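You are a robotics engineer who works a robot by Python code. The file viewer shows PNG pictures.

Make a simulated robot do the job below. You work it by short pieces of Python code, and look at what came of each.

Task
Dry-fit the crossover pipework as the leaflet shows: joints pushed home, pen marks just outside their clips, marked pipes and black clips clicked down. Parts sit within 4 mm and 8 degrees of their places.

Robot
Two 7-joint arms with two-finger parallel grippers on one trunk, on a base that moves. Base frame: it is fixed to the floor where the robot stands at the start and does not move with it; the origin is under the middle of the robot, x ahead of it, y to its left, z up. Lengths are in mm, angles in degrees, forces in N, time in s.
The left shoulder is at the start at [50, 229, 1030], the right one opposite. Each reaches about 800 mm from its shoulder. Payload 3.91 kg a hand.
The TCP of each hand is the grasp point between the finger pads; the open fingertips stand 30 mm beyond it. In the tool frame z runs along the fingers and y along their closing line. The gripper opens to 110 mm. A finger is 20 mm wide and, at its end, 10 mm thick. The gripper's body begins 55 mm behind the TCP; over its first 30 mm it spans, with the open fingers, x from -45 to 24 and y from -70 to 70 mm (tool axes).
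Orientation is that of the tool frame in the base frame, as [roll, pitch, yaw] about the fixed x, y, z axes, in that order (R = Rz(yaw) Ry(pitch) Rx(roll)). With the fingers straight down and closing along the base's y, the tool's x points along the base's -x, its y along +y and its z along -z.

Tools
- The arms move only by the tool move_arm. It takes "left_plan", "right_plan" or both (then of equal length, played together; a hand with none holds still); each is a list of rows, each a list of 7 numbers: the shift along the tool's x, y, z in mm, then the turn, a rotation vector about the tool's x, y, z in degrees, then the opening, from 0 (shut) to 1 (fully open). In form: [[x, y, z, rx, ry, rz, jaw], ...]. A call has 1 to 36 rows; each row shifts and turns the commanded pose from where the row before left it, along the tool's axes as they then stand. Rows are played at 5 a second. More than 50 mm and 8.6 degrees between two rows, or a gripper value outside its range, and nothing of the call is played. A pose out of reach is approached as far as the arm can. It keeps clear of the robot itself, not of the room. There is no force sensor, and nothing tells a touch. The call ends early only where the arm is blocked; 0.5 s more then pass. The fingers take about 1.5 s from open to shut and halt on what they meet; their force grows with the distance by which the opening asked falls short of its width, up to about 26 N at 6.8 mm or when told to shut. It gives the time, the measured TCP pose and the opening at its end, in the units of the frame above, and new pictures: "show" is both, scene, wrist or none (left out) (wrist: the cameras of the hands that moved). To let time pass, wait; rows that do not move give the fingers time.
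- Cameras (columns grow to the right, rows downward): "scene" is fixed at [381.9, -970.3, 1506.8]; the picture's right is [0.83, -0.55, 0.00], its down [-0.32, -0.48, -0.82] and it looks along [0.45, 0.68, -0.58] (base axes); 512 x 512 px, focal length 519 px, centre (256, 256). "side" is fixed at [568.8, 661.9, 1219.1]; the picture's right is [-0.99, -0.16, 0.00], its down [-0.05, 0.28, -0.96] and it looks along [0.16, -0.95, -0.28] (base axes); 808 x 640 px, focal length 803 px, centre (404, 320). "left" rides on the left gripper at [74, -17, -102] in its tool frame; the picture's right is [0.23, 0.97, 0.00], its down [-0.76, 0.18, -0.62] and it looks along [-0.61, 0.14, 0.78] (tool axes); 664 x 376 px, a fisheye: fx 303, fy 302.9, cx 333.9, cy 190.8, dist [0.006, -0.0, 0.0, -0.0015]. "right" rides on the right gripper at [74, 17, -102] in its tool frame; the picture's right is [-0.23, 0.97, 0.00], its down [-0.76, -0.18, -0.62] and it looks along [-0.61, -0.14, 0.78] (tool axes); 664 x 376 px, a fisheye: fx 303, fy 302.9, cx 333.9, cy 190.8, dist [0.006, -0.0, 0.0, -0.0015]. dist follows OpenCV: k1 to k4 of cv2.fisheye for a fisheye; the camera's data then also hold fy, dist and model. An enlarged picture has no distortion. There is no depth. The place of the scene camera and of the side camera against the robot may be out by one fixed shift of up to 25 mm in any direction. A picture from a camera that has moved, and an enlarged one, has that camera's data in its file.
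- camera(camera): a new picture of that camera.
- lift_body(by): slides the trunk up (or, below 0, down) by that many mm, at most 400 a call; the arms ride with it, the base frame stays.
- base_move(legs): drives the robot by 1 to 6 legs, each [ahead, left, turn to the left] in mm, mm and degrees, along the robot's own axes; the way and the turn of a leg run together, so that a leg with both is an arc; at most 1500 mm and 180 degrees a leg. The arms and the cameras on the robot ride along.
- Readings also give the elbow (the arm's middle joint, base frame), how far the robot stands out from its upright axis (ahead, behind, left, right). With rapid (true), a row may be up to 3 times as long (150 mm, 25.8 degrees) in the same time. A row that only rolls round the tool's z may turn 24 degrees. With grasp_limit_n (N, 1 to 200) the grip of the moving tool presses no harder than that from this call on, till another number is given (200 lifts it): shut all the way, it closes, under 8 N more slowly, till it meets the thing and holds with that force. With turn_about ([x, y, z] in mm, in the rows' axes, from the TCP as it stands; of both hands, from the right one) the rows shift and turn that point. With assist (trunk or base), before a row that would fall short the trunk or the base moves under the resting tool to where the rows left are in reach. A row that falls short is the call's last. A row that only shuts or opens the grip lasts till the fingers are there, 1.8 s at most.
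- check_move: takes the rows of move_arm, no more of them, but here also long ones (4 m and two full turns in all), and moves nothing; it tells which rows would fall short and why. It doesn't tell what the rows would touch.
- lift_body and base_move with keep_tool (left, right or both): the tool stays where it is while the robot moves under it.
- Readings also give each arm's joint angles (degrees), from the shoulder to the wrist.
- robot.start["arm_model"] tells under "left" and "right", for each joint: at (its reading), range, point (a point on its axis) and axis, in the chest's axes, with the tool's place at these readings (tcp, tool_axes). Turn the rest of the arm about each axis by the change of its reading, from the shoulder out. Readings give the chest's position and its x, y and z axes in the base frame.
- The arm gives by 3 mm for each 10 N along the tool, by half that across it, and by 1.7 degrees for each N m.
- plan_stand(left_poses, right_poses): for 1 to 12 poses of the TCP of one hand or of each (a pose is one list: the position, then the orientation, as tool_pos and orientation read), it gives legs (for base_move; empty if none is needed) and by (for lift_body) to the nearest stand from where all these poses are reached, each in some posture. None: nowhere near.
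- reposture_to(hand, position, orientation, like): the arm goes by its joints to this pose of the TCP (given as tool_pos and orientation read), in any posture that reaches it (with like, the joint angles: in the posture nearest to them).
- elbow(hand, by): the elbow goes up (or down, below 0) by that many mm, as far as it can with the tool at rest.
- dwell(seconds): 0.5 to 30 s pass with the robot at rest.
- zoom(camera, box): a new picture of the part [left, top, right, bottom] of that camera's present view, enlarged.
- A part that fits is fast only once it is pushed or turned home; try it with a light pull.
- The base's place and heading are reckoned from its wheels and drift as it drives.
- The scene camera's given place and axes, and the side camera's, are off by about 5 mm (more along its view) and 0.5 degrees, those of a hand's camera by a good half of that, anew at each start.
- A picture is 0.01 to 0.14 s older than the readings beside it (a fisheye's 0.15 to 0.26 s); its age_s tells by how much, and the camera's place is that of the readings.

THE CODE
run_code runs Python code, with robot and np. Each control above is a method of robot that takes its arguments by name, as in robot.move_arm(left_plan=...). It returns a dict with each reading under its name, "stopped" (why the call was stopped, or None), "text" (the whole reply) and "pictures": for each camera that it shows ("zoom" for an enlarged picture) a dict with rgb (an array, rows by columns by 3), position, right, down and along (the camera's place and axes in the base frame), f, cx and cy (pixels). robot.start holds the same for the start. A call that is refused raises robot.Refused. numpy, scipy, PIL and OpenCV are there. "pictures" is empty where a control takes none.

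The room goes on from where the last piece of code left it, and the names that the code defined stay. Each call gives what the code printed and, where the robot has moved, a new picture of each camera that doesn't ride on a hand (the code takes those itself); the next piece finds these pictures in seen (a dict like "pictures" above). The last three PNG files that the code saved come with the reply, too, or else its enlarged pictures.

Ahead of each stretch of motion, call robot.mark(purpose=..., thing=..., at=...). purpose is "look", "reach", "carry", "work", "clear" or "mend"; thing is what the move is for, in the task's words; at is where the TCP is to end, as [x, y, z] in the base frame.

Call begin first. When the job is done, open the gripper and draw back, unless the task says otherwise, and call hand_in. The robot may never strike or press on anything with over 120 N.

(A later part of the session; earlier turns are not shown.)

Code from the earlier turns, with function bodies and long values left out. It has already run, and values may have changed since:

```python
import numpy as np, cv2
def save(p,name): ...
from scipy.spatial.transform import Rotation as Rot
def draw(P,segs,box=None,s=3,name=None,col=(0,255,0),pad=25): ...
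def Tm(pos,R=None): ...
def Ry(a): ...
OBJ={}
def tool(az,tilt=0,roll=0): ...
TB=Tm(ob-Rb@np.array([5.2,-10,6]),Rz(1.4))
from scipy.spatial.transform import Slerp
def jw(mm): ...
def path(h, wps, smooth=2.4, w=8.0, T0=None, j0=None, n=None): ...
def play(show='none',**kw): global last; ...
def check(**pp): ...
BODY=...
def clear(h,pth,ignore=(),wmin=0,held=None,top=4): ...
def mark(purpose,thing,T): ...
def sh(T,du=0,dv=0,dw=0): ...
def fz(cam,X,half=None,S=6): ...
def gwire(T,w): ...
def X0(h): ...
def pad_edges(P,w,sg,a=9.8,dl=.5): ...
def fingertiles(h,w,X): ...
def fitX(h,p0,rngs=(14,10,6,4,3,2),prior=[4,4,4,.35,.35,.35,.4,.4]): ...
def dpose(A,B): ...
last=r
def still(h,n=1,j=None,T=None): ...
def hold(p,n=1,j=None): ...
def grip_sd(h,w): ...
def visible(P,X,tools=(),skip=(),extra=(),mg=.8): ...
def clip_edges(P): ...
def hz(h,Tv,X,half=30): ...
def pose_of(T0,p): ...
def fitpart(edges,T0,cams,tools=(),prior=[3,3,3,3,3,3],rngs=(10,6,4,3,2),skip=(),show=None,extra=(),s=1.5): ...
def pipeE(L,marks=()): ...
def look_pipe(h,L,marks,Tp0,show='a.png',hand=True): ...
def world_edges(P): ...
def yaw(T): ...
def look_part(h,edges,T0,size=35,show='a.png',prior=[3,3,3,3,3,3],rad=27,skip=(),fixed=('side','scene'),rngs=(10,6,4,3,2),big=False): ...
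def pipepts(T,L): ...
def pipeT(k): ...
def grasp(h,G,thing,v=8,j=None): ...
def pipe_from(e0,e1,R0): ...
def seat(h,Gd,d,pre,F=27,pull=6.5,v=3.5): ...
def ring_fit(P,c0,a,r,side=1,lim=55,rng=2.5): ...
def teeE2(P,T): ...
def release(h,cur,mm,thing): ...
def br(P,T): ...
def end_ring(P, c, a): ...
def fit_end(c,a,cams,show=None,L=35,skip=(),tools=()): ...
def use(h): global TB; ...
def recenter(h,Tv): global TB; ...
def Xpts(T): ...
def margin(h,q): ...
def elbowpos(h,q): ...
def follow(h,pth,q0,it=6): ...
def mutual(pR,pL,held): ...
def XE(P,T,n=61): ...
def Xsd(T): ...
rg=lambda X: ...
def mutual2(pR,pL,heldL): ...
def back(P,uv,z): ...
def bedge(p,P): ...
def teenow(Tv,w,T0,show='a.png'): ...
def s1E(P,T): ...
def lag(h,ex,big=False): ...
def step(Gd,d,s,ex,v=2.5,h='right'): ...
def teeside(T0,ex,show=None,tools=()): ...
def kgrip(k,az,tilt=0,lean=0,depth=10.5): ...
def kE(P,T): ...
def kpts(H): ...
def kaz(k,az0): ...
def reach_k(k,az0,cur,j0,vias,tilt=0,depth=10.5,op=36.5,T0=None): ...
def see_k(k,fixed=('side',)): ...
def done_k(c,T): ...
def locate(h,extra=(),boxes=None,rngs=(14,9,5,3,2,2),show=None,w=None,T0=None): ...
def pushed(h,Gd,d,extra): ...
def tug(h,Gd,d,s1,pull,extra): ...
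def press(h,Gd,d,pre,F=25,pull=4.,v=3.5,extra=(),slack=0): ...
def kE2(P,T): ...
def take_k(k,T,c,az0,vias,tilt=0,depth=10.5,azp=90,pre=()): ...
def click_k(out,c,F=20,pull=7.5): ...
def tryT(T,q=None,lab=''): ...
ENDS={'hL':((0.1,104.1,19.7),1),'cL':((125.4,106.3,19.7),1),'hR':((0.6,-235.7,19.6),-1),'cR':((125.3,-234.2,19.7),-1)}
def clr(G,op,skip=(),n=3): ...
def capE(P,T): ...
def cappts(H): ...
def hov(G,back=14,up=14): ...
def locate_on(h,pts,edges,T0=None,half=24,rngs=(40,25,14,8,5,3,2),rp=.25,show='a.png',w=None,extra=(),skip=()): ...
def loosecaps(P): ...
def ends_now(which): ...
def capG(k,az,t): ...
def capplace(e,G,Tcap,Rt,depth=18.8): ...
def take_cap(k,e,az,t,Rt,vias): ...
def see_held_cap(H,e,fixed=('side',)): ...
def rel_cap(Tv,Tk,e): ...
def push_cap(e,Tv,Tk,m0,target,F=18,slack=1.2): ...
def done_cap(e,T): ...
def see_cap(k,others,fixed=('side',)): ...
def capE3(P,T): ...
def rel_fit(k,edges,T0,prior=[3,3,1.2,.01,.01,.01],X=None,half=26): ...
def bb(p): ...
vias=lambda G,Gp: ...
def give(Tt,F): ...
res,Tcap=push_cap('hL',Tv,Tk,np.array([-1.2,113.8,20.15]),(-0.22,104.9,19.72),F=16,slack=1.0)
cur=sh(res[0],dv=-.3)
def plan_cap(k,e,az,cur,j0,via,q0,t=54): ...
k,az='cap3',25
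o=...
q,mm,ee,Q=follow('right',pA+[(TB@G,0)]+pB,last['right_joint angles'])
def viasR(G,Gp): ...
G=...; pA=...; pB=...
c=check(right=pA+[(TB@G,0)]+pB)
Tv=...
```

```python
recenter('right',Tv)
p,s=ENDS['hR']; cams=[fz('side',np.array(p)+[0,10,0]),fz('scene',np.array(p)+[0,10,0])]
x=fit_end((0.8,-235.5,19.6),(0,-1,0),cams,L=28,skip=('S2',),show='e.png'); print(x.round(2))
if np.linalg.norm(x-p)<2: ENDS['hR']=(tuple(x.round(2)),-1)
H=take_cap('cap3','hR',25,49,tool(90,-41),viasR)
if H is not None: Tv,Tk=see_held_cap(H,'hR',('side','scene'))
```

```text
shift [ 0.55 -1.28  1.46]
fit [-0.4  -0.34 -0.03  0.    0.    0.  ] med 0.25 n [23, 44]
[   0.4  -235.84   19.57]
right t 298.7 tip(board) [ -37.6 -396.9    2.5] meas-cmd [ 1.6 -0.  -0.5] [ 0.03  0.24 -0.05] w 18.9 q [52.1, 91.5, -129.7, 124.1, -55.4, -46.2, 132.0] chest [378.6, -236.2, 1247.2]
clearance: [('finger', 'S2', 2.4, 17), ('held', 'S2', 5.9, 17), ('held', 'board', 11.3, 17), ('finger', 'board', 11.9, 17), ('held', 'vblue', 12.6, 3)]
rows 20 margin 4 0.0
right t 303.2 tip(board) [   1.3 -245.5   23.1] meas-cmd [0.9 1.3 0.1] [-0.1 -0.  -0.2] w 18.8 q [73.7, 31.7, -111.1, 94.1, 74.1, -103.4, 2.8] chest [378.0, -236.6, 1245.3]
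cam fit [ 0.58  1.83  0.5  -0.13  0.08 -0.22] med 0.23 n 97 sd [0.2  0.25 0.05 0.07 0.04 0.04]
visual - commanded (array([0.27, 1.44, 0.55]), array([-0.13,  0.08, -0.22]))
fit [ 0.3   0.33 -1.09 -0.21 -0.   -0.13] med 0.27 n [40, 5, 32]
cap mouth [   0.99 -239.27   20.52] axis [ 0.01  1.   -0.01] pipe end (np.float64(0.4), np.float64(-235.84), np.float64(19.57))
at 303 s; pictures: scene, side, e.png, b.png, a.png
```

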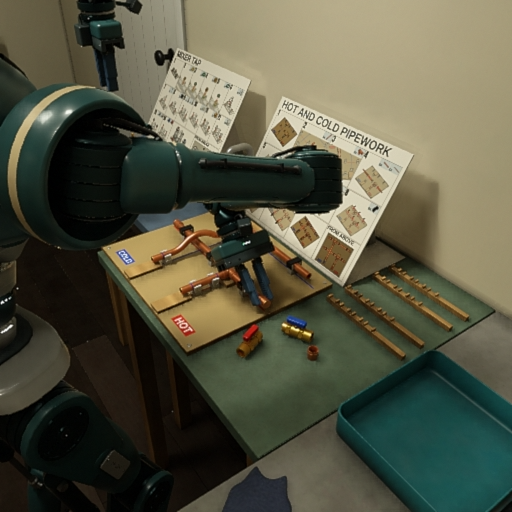

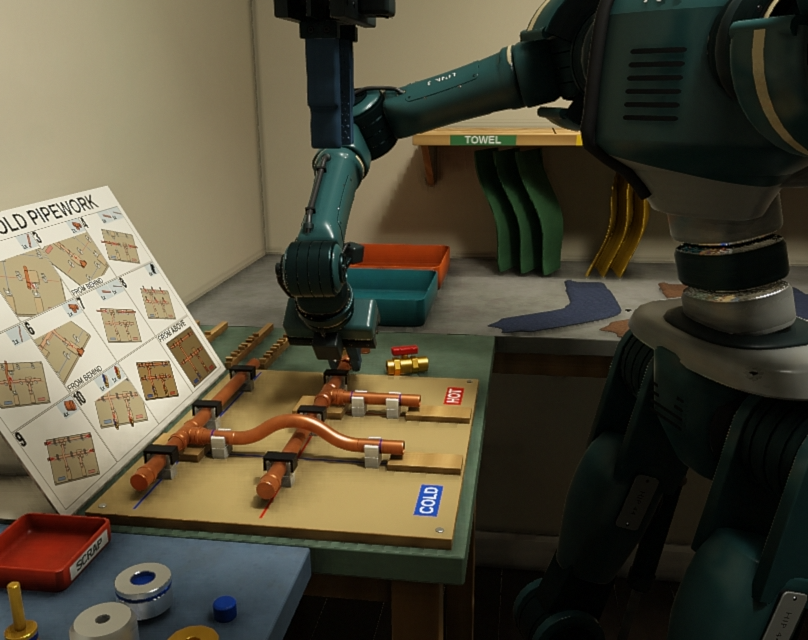

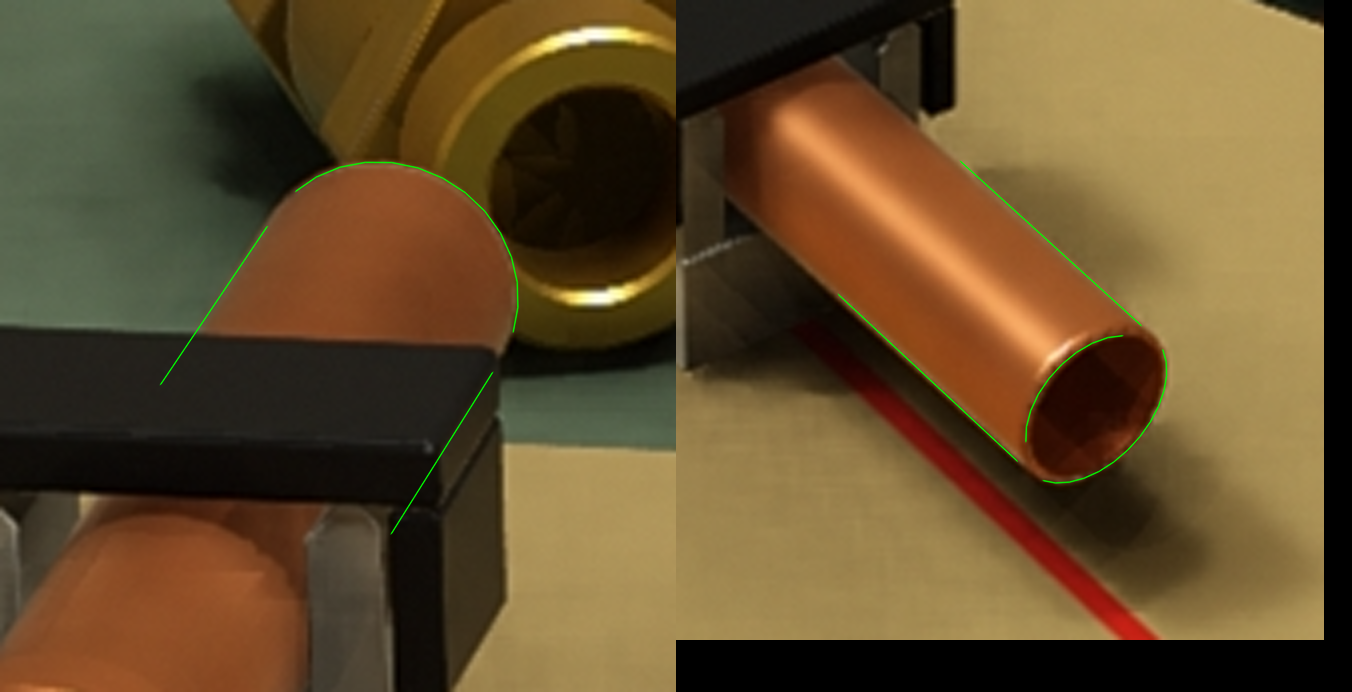

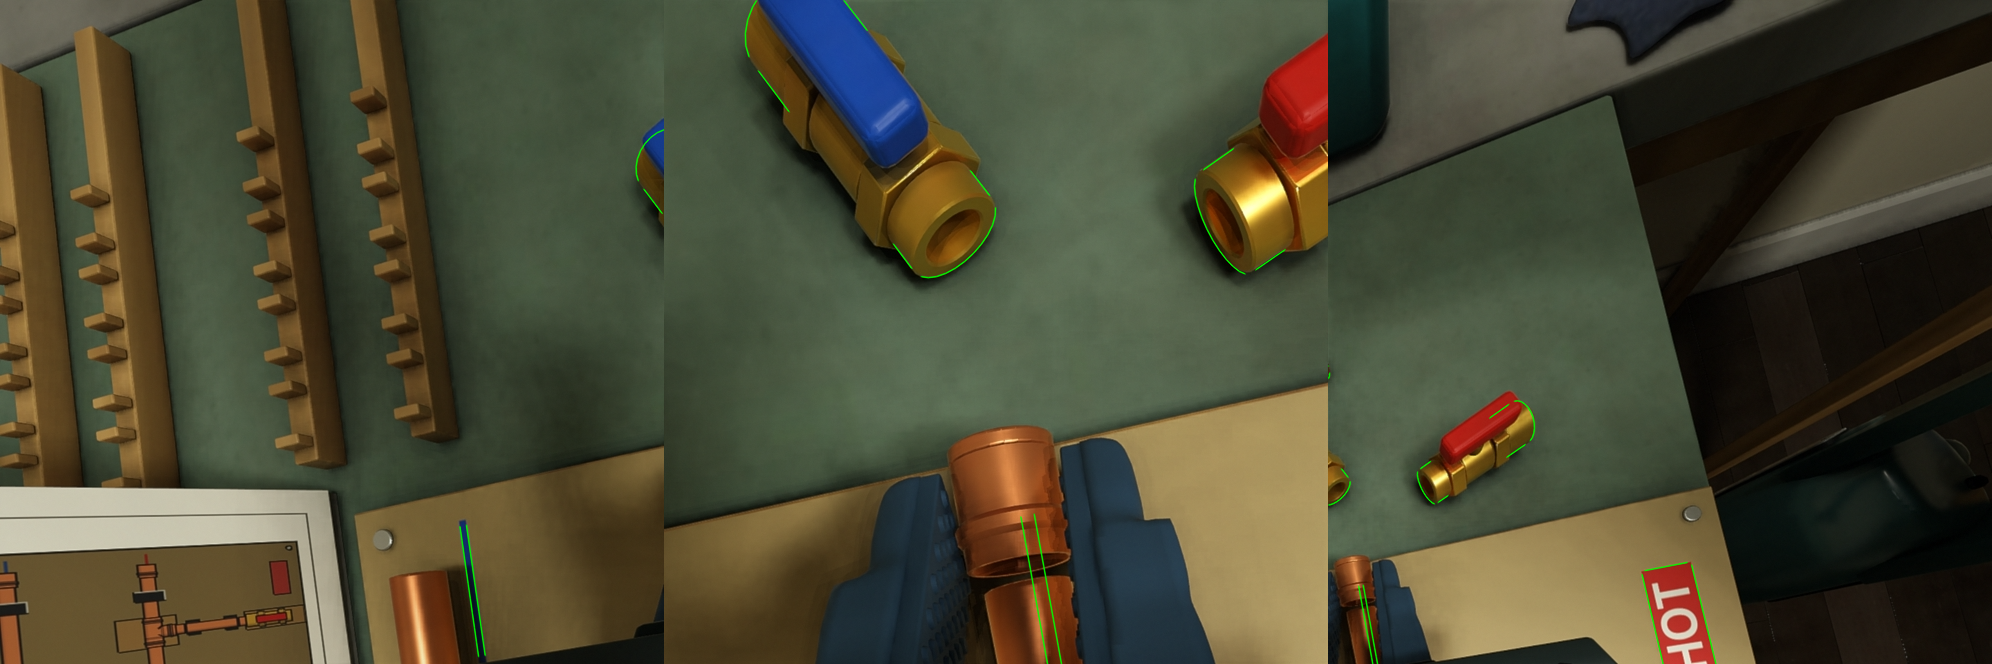

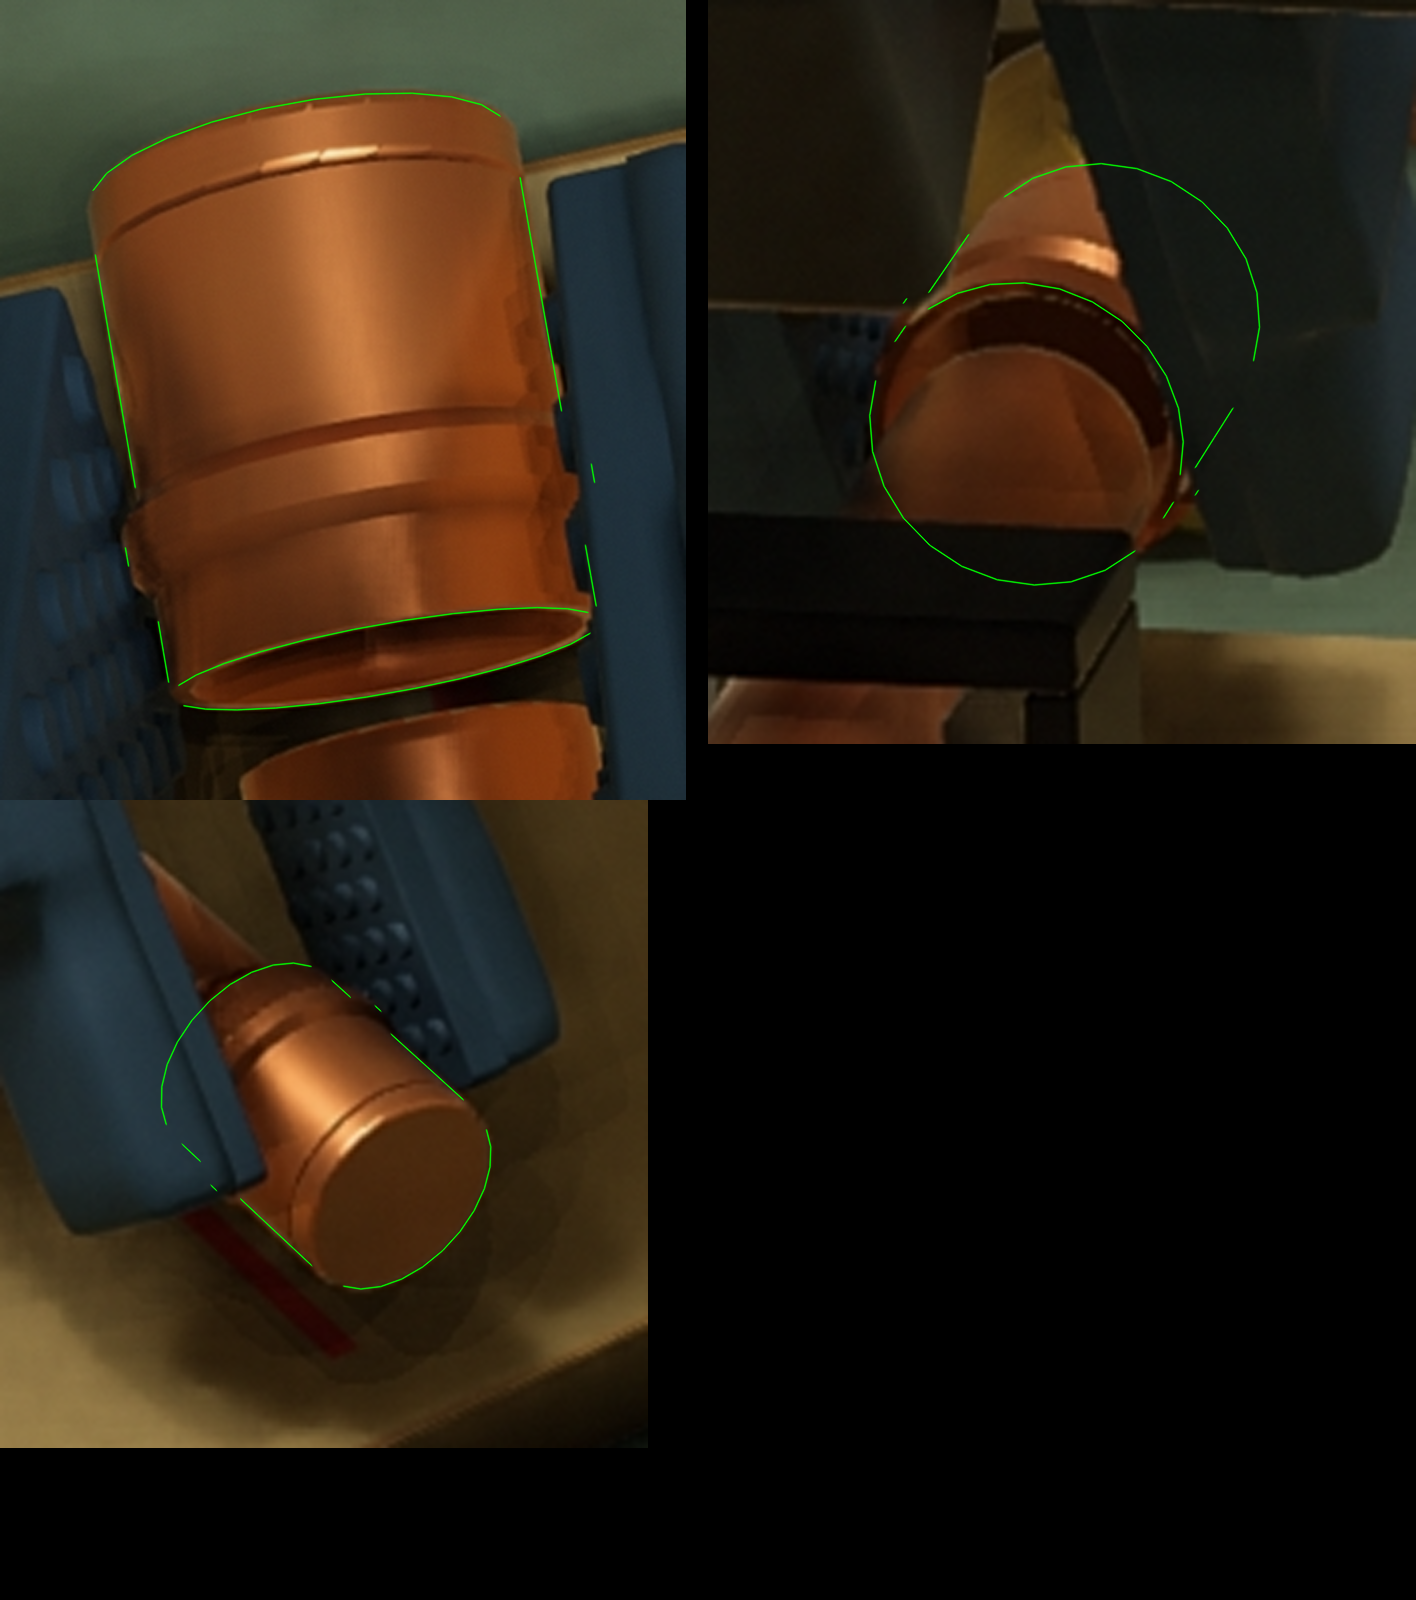

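```python
Te,Tc=rel_cap(Tv,Tk,'hR')
du=Te[0,3]-Tc[0,3]; print('du',du)
if abs(du+.6)<.5:
    res,Tcap=push_cap('hR',Tv,Tk,Tk[:3,3],(Tk[0,3]+(du-.6)/2,-235.84,19.6),F=16,slack=1.2)
```

```text
fit [-0.19  0.    0.87  0.    0.    0.  ] med 0.26 n [19]
fit [-0.12  0.09  0.43 -0.    0.    0.  ] med 0.24 n [32]
hand camera only: pipe end [   0.21 -235.84   20.44] cap mouth [   0.87 -239.17   20.95]
du -0.659351463917954
shift [0.27 1.44 0.55]
right t 305.9 tip(board) [   2.3 -222.3   22.1] meas-cmd [ 2.3 -3.9 -0.6] [-0.5  -0.16 -0.27] w 18.8 q [75.3, 26.5, -113.5, 90.0, 77.5, -102.2, 3.5] chest [378.0, -237.1, 1245.8]
cam fit [ 0.2   2.6  -0.93 -0.41 -0.01 -0.25] med 0.04 n 116 sd [0.16 0.18 0.05 0.05 0.03 0.03]
visual - commanded (array([ 0.1 , -3.27, -0.71]), array([-0.41, -0.01, -0.25]))
pushed: hand is 1.51 past the expected home, aim 4.79
fit [-0.19  0.08  0.48  0.8   0.    0.36] med 0.12 n [23, 0]
cap mouth [   0.28 -215.46   19.34] axis [0. 1. 0.] on by 20.38
at 306 s; pictures: scene, side, c.png, a.png
```

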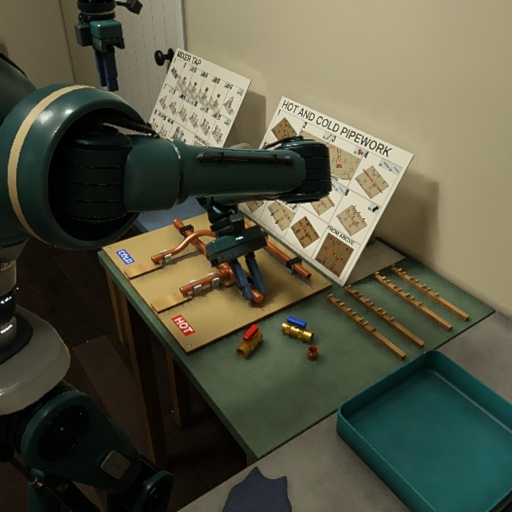

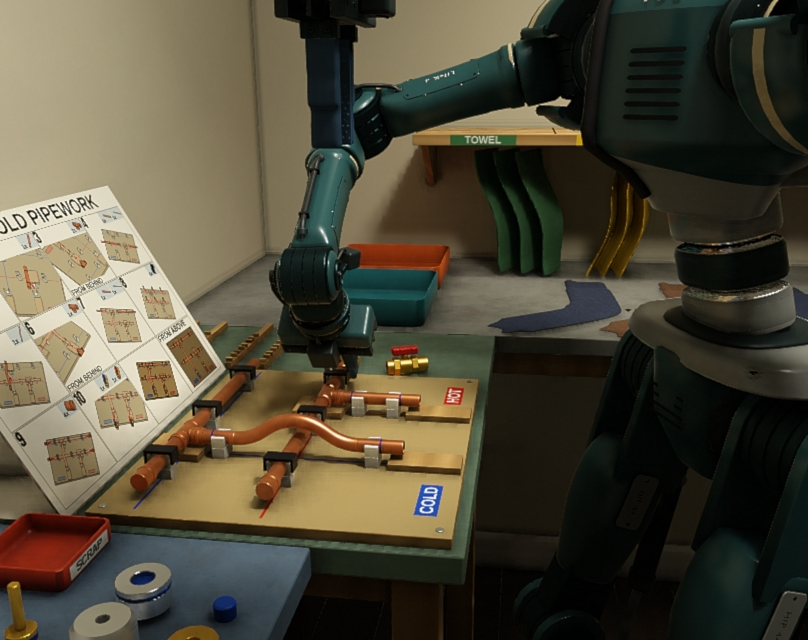

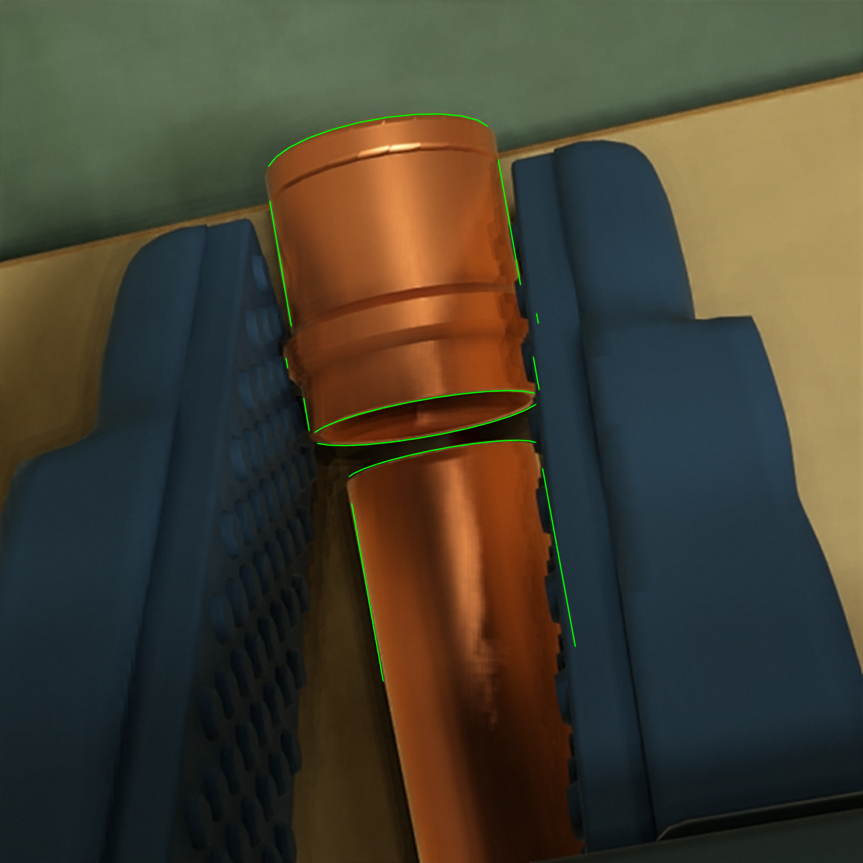

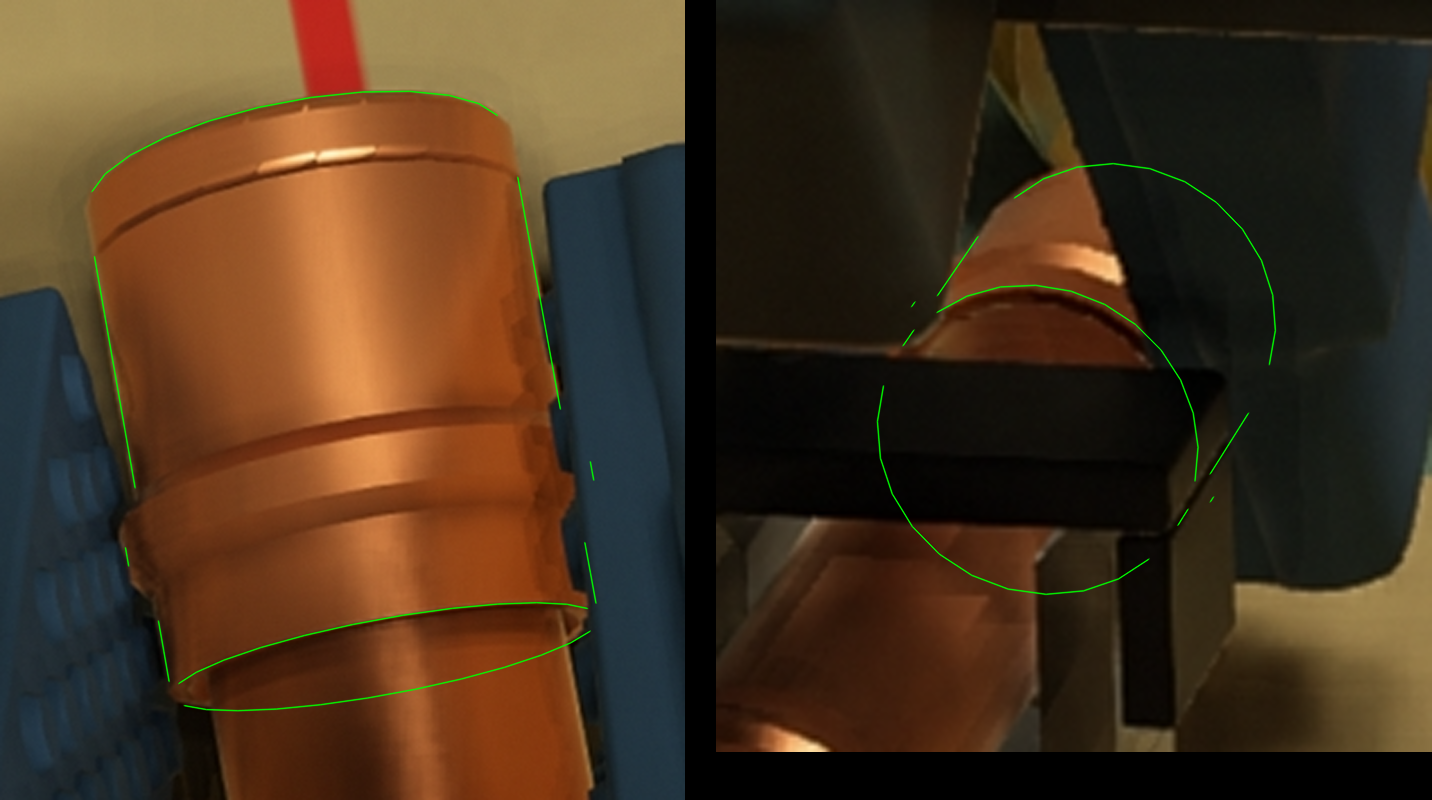

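```python
done_cap('hR',Tcap); cur=sh(res[0],dv=.4)
G=capG('cap2',27,49); sl=Slerp([0,1],Rot.from_matrix([cur[:3,:3],G[:3,:3]]))
G,pA,pB,Gp,_=plan_cap('cap2','cR',27,cur,27,[(sh(cur,dv=-3,dw=30),15,jw(27)),(Tm((22,-262,92),sl(.18).as_matrix()),42,jw(30)),(Tm((55,-355,92),sl(.7).as_matrix()),42,jw(30))],last['right_joint angles'],t=49)
c=check(right=pA+[(TB@G,0)]+pB)
if 'every row is in reach' in c['text']:
    release('right',cur,27,'cap')
    mark('reach','cap',G); r=play(right=hold(pA,2))
    Tv,tl=locate('right',show='b.png',rngs=(24,16,9,5,3,2,2))
    Z=hz('right',Tv,OBJ['cap2'][:3,3]-[0,0,8],26); save({'rgb':draw(Z,capE(Z,OBJ['cap2']),[0,0,664,664],1.3)},'a.png')
    p,s=ENDS['cR']; cams=[fz('side',np.array(p)+[0,10,0]),fz('scene',np.array(p)+[0,10,0])]
    x=fit_end((125.3,-235.6,19.7),(0,-1,0),cams,L=28,skip=('L1',),show='e.png'); print(x.round(2))
```

```text
clearance: [('finger', 'table', 3.8, 18), ('finger', 'cap2', 5.2, 18), ('finger', 'cap_hR', 10.3, 0), ('finger', 'S2', 12.6, 0), ('finger', 'vblue', 14.1, 18)]
 reach rows 20 margin 11 0.0 [  42.   91. -112.  120.  -53.  -38.  132.] min|q6| 27.0 max step 27.0
clearance: [('finger', 'L1', 2.4, 17), ('held', 'L1', 5.7, 17), ('finger', 'vblue', 11.2, 2), ('held', 'board', 11.4, 17), ('finger', 'board', 12.0, 17)]
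 carry rows 20 margin 4 0.0 [  65.   23.  -91.   60.   57. -107.  -26.] min|q6| 28.0 max step 29.0
41 rows: every row is in reach
right t 306.6 tip(board) [   2.  -221.8   22.1] meas-cmd [ 2.  -0.6 -0.5] [-0.  -0.  -0.1] w 26.4 q [75.3, 26.8, -113.4, 90.5, 77.2, -101.9, 3.4] chest [378.1, -236.5, 1245.8]
right t 311.1 tip(board) [  -2.4 -398.3   25.2] meas-cmd [2.  0.4 0.4] [-0.04  0.21 -0.12] w 30.5 q [81.9, 100.9, -146.5, 124.0, -48.2, -30.2, 120.8] chest [377.4, -236.7, 1245.3]
cam fit [-1.   -0.98 -1.19  0.04 -0.11  0.13] med 0.26 n 610 sd [0.07 0.04 0.07 0.01 0.03 0.01]
visual - commanded (array([-1.06, -0.65, -0.89]), array([ 0.04, -0.11,  0.13]))
fit [ 0.77 -0.01 -0.16  0.    0.    0.  ] med 0.19 n [27, 3]
[ 126.07 -235.61   19.54]
at 311 s; pictures: scene, side, b.png, a.png, e.png
```

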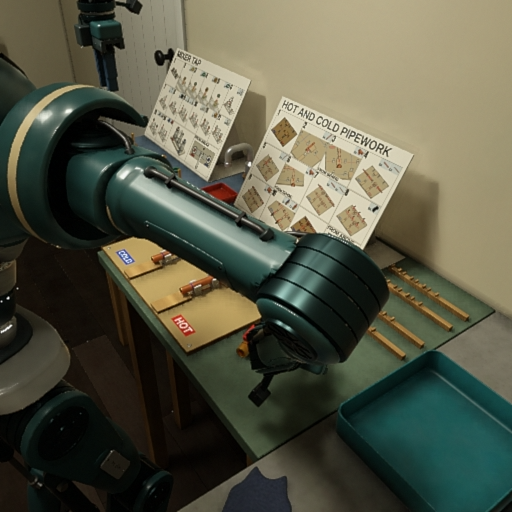

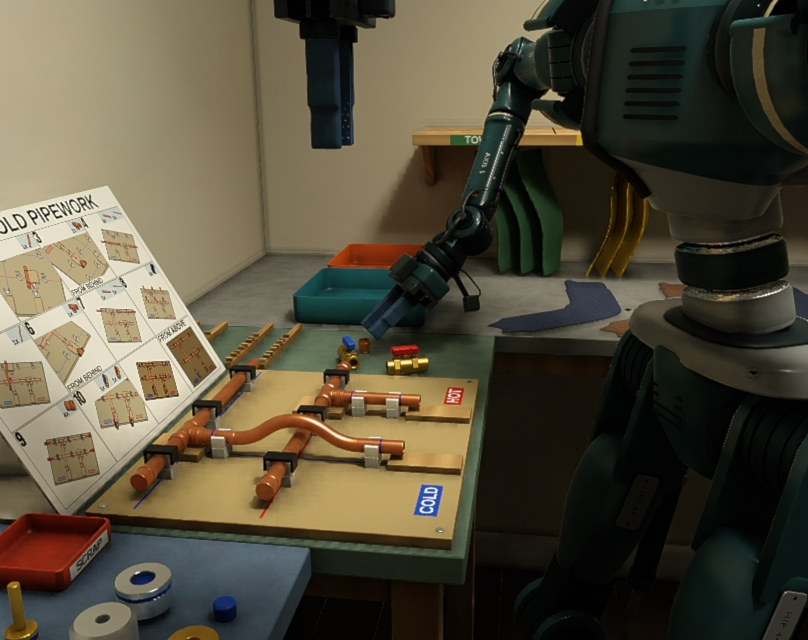

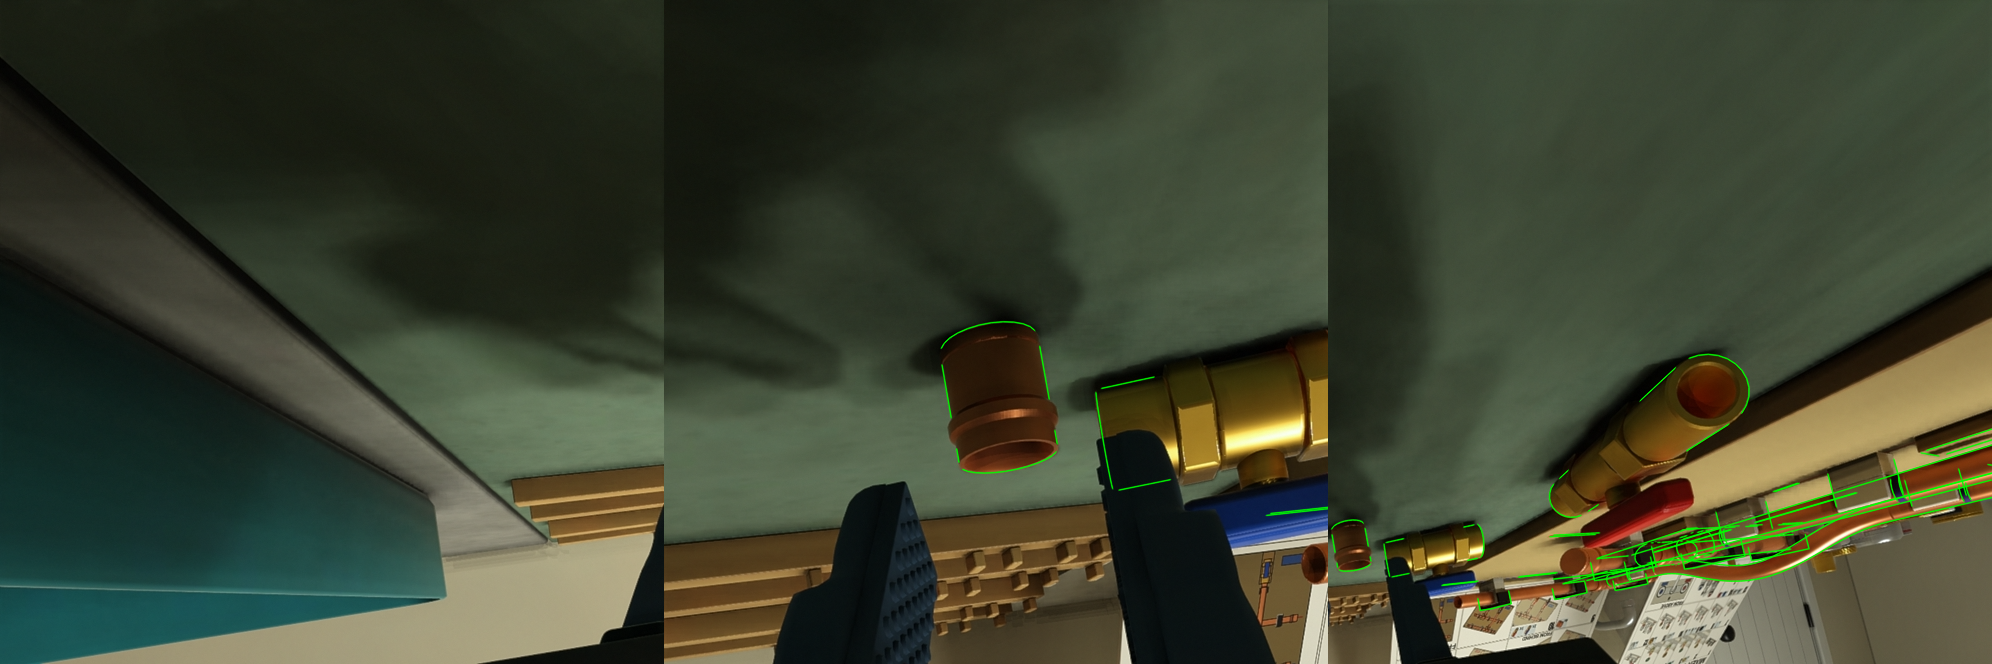

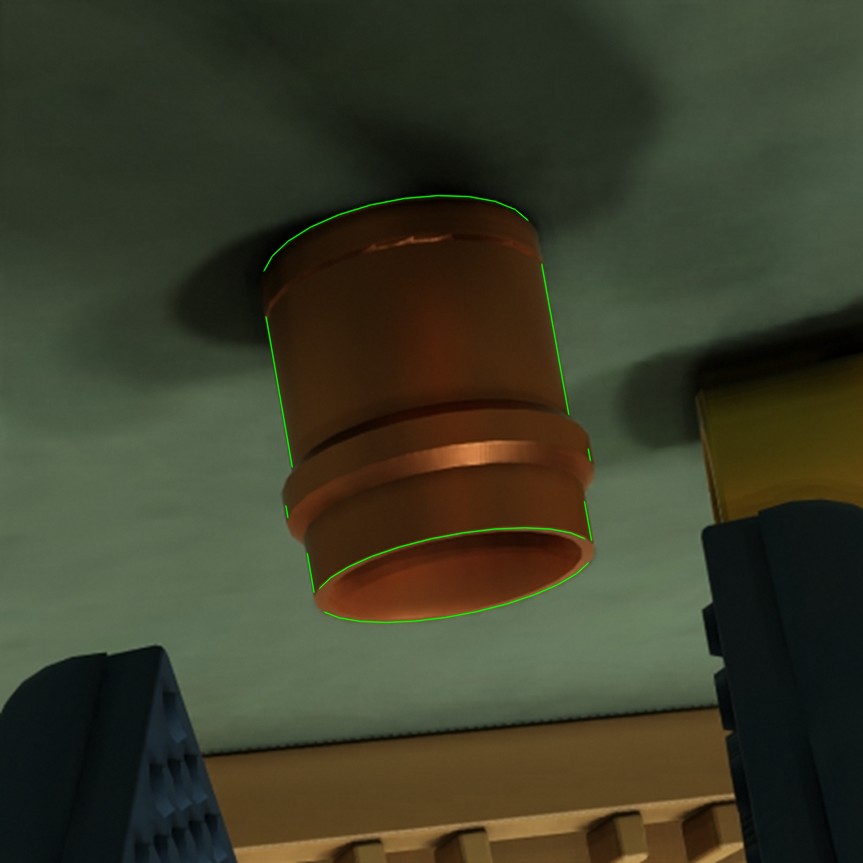

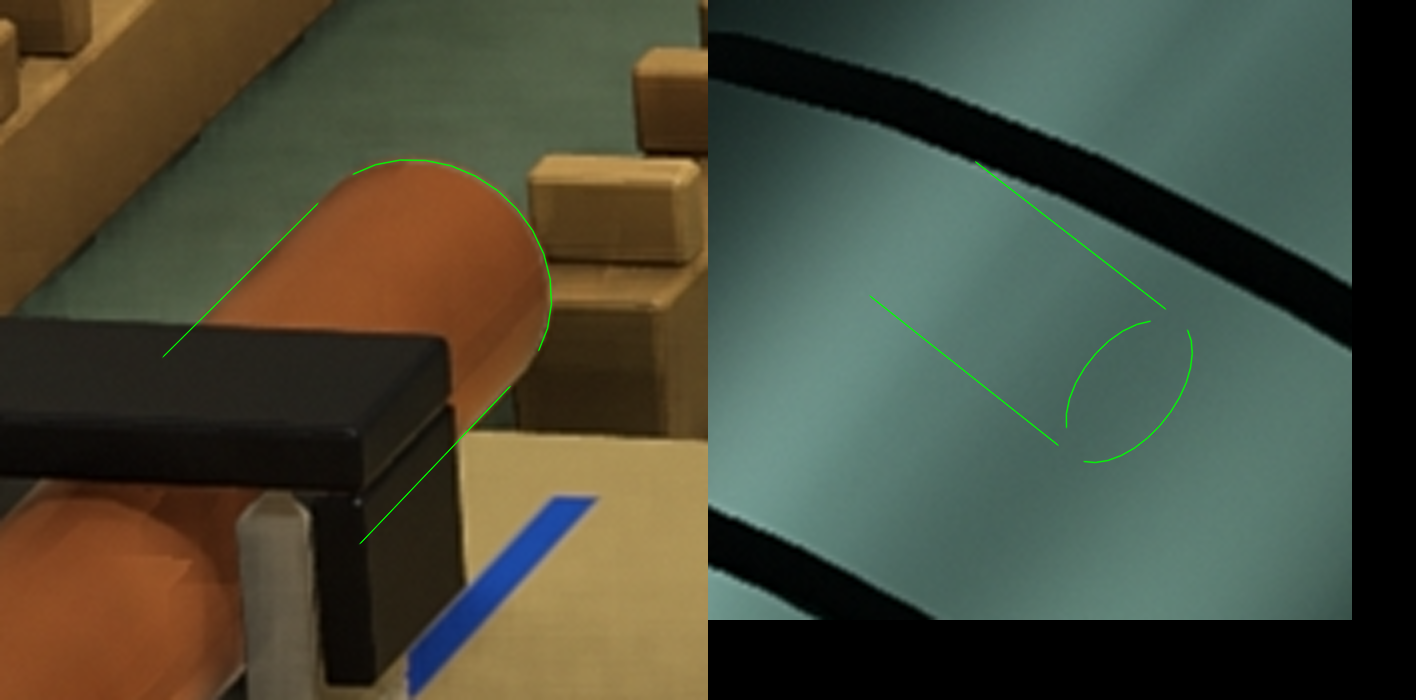

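```python
recenter('right',Tv); ENDS['cR']=((125.9,-236.2,19.6),-1)
H=take_cap('cap2','cR',27,49,tool(90,-41),viasR)
if H is not None: Tv,Tk=see_held_cap(H,'cR',('side','scene')); Te,Tc=rel_cap(Tv,Tk,'cR')
```

```text
shift [-1.06 -0.65 -0.89]
right t 312.9 tip(board) [   4.5 -395.8    3.3] meas-cmd [ 0.9 -1.2  0.3] [-0.09  0.18 -0.2 ] w 18.7 q [78.5, 92.0, -147.8, 119.4, -52.0, -36.4, 130.1] chest [377.7, -236.9, 1247.7]
clearance: [('finger', 'L1', 2.1, 17), ('held', 'L1', 7.2, 17), ('held', 'board', 11.3, 17), ('finger', 'vblue', 11.4, 2), ('finger', 'board', 11.9, 17)]
rows 20 margin 7 0.0
right t 317.4 tip(board) [ 127.9 -249.5   22.3] meas-cmd [ 2.  -2.2 -0.7] [-0.1 -0.  -0.1] w 18.7 q [73.7, 25.7, -108.3, 63.7, 70.8, -98.9, -22.3] chest [378.6, -235.8, 1249.0]
cam fit [-1.08  0.57  1.77 -0.41 -0.5  -0.13] med 0.22 n 70 sd [0.13 0.37 0.26 0.09 0.05 0.06]
visual - commanded (array([ 0.08, -0.5 ,  2.14]), array([-0.41, -0.5 , -0.13]))
fit [ 0.56 -0.39 -2.48 -0.23 -0.   -0.24] med 0.48 n [39, 8, 31]
cap mouth [ 126.58 -242.31   20.72] axis [ 0.01  1.   -0.01] pipe end (125.9, -236.2, 19.6)
fit [-0.22  0.8   0.51  0.    0.    0.  ] med 0.29 n [19]
fit [-0.35  0.36  1.9  -0.    0.   -0.  ] med 0.25 n [31]
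hand camera only: pipe end [ 125.68 -235.4    20.11] cap mouth [ 126.23 -241.94   22.62]
at 317 s; pictures: scene, side, b.png, a.png, c.png
```

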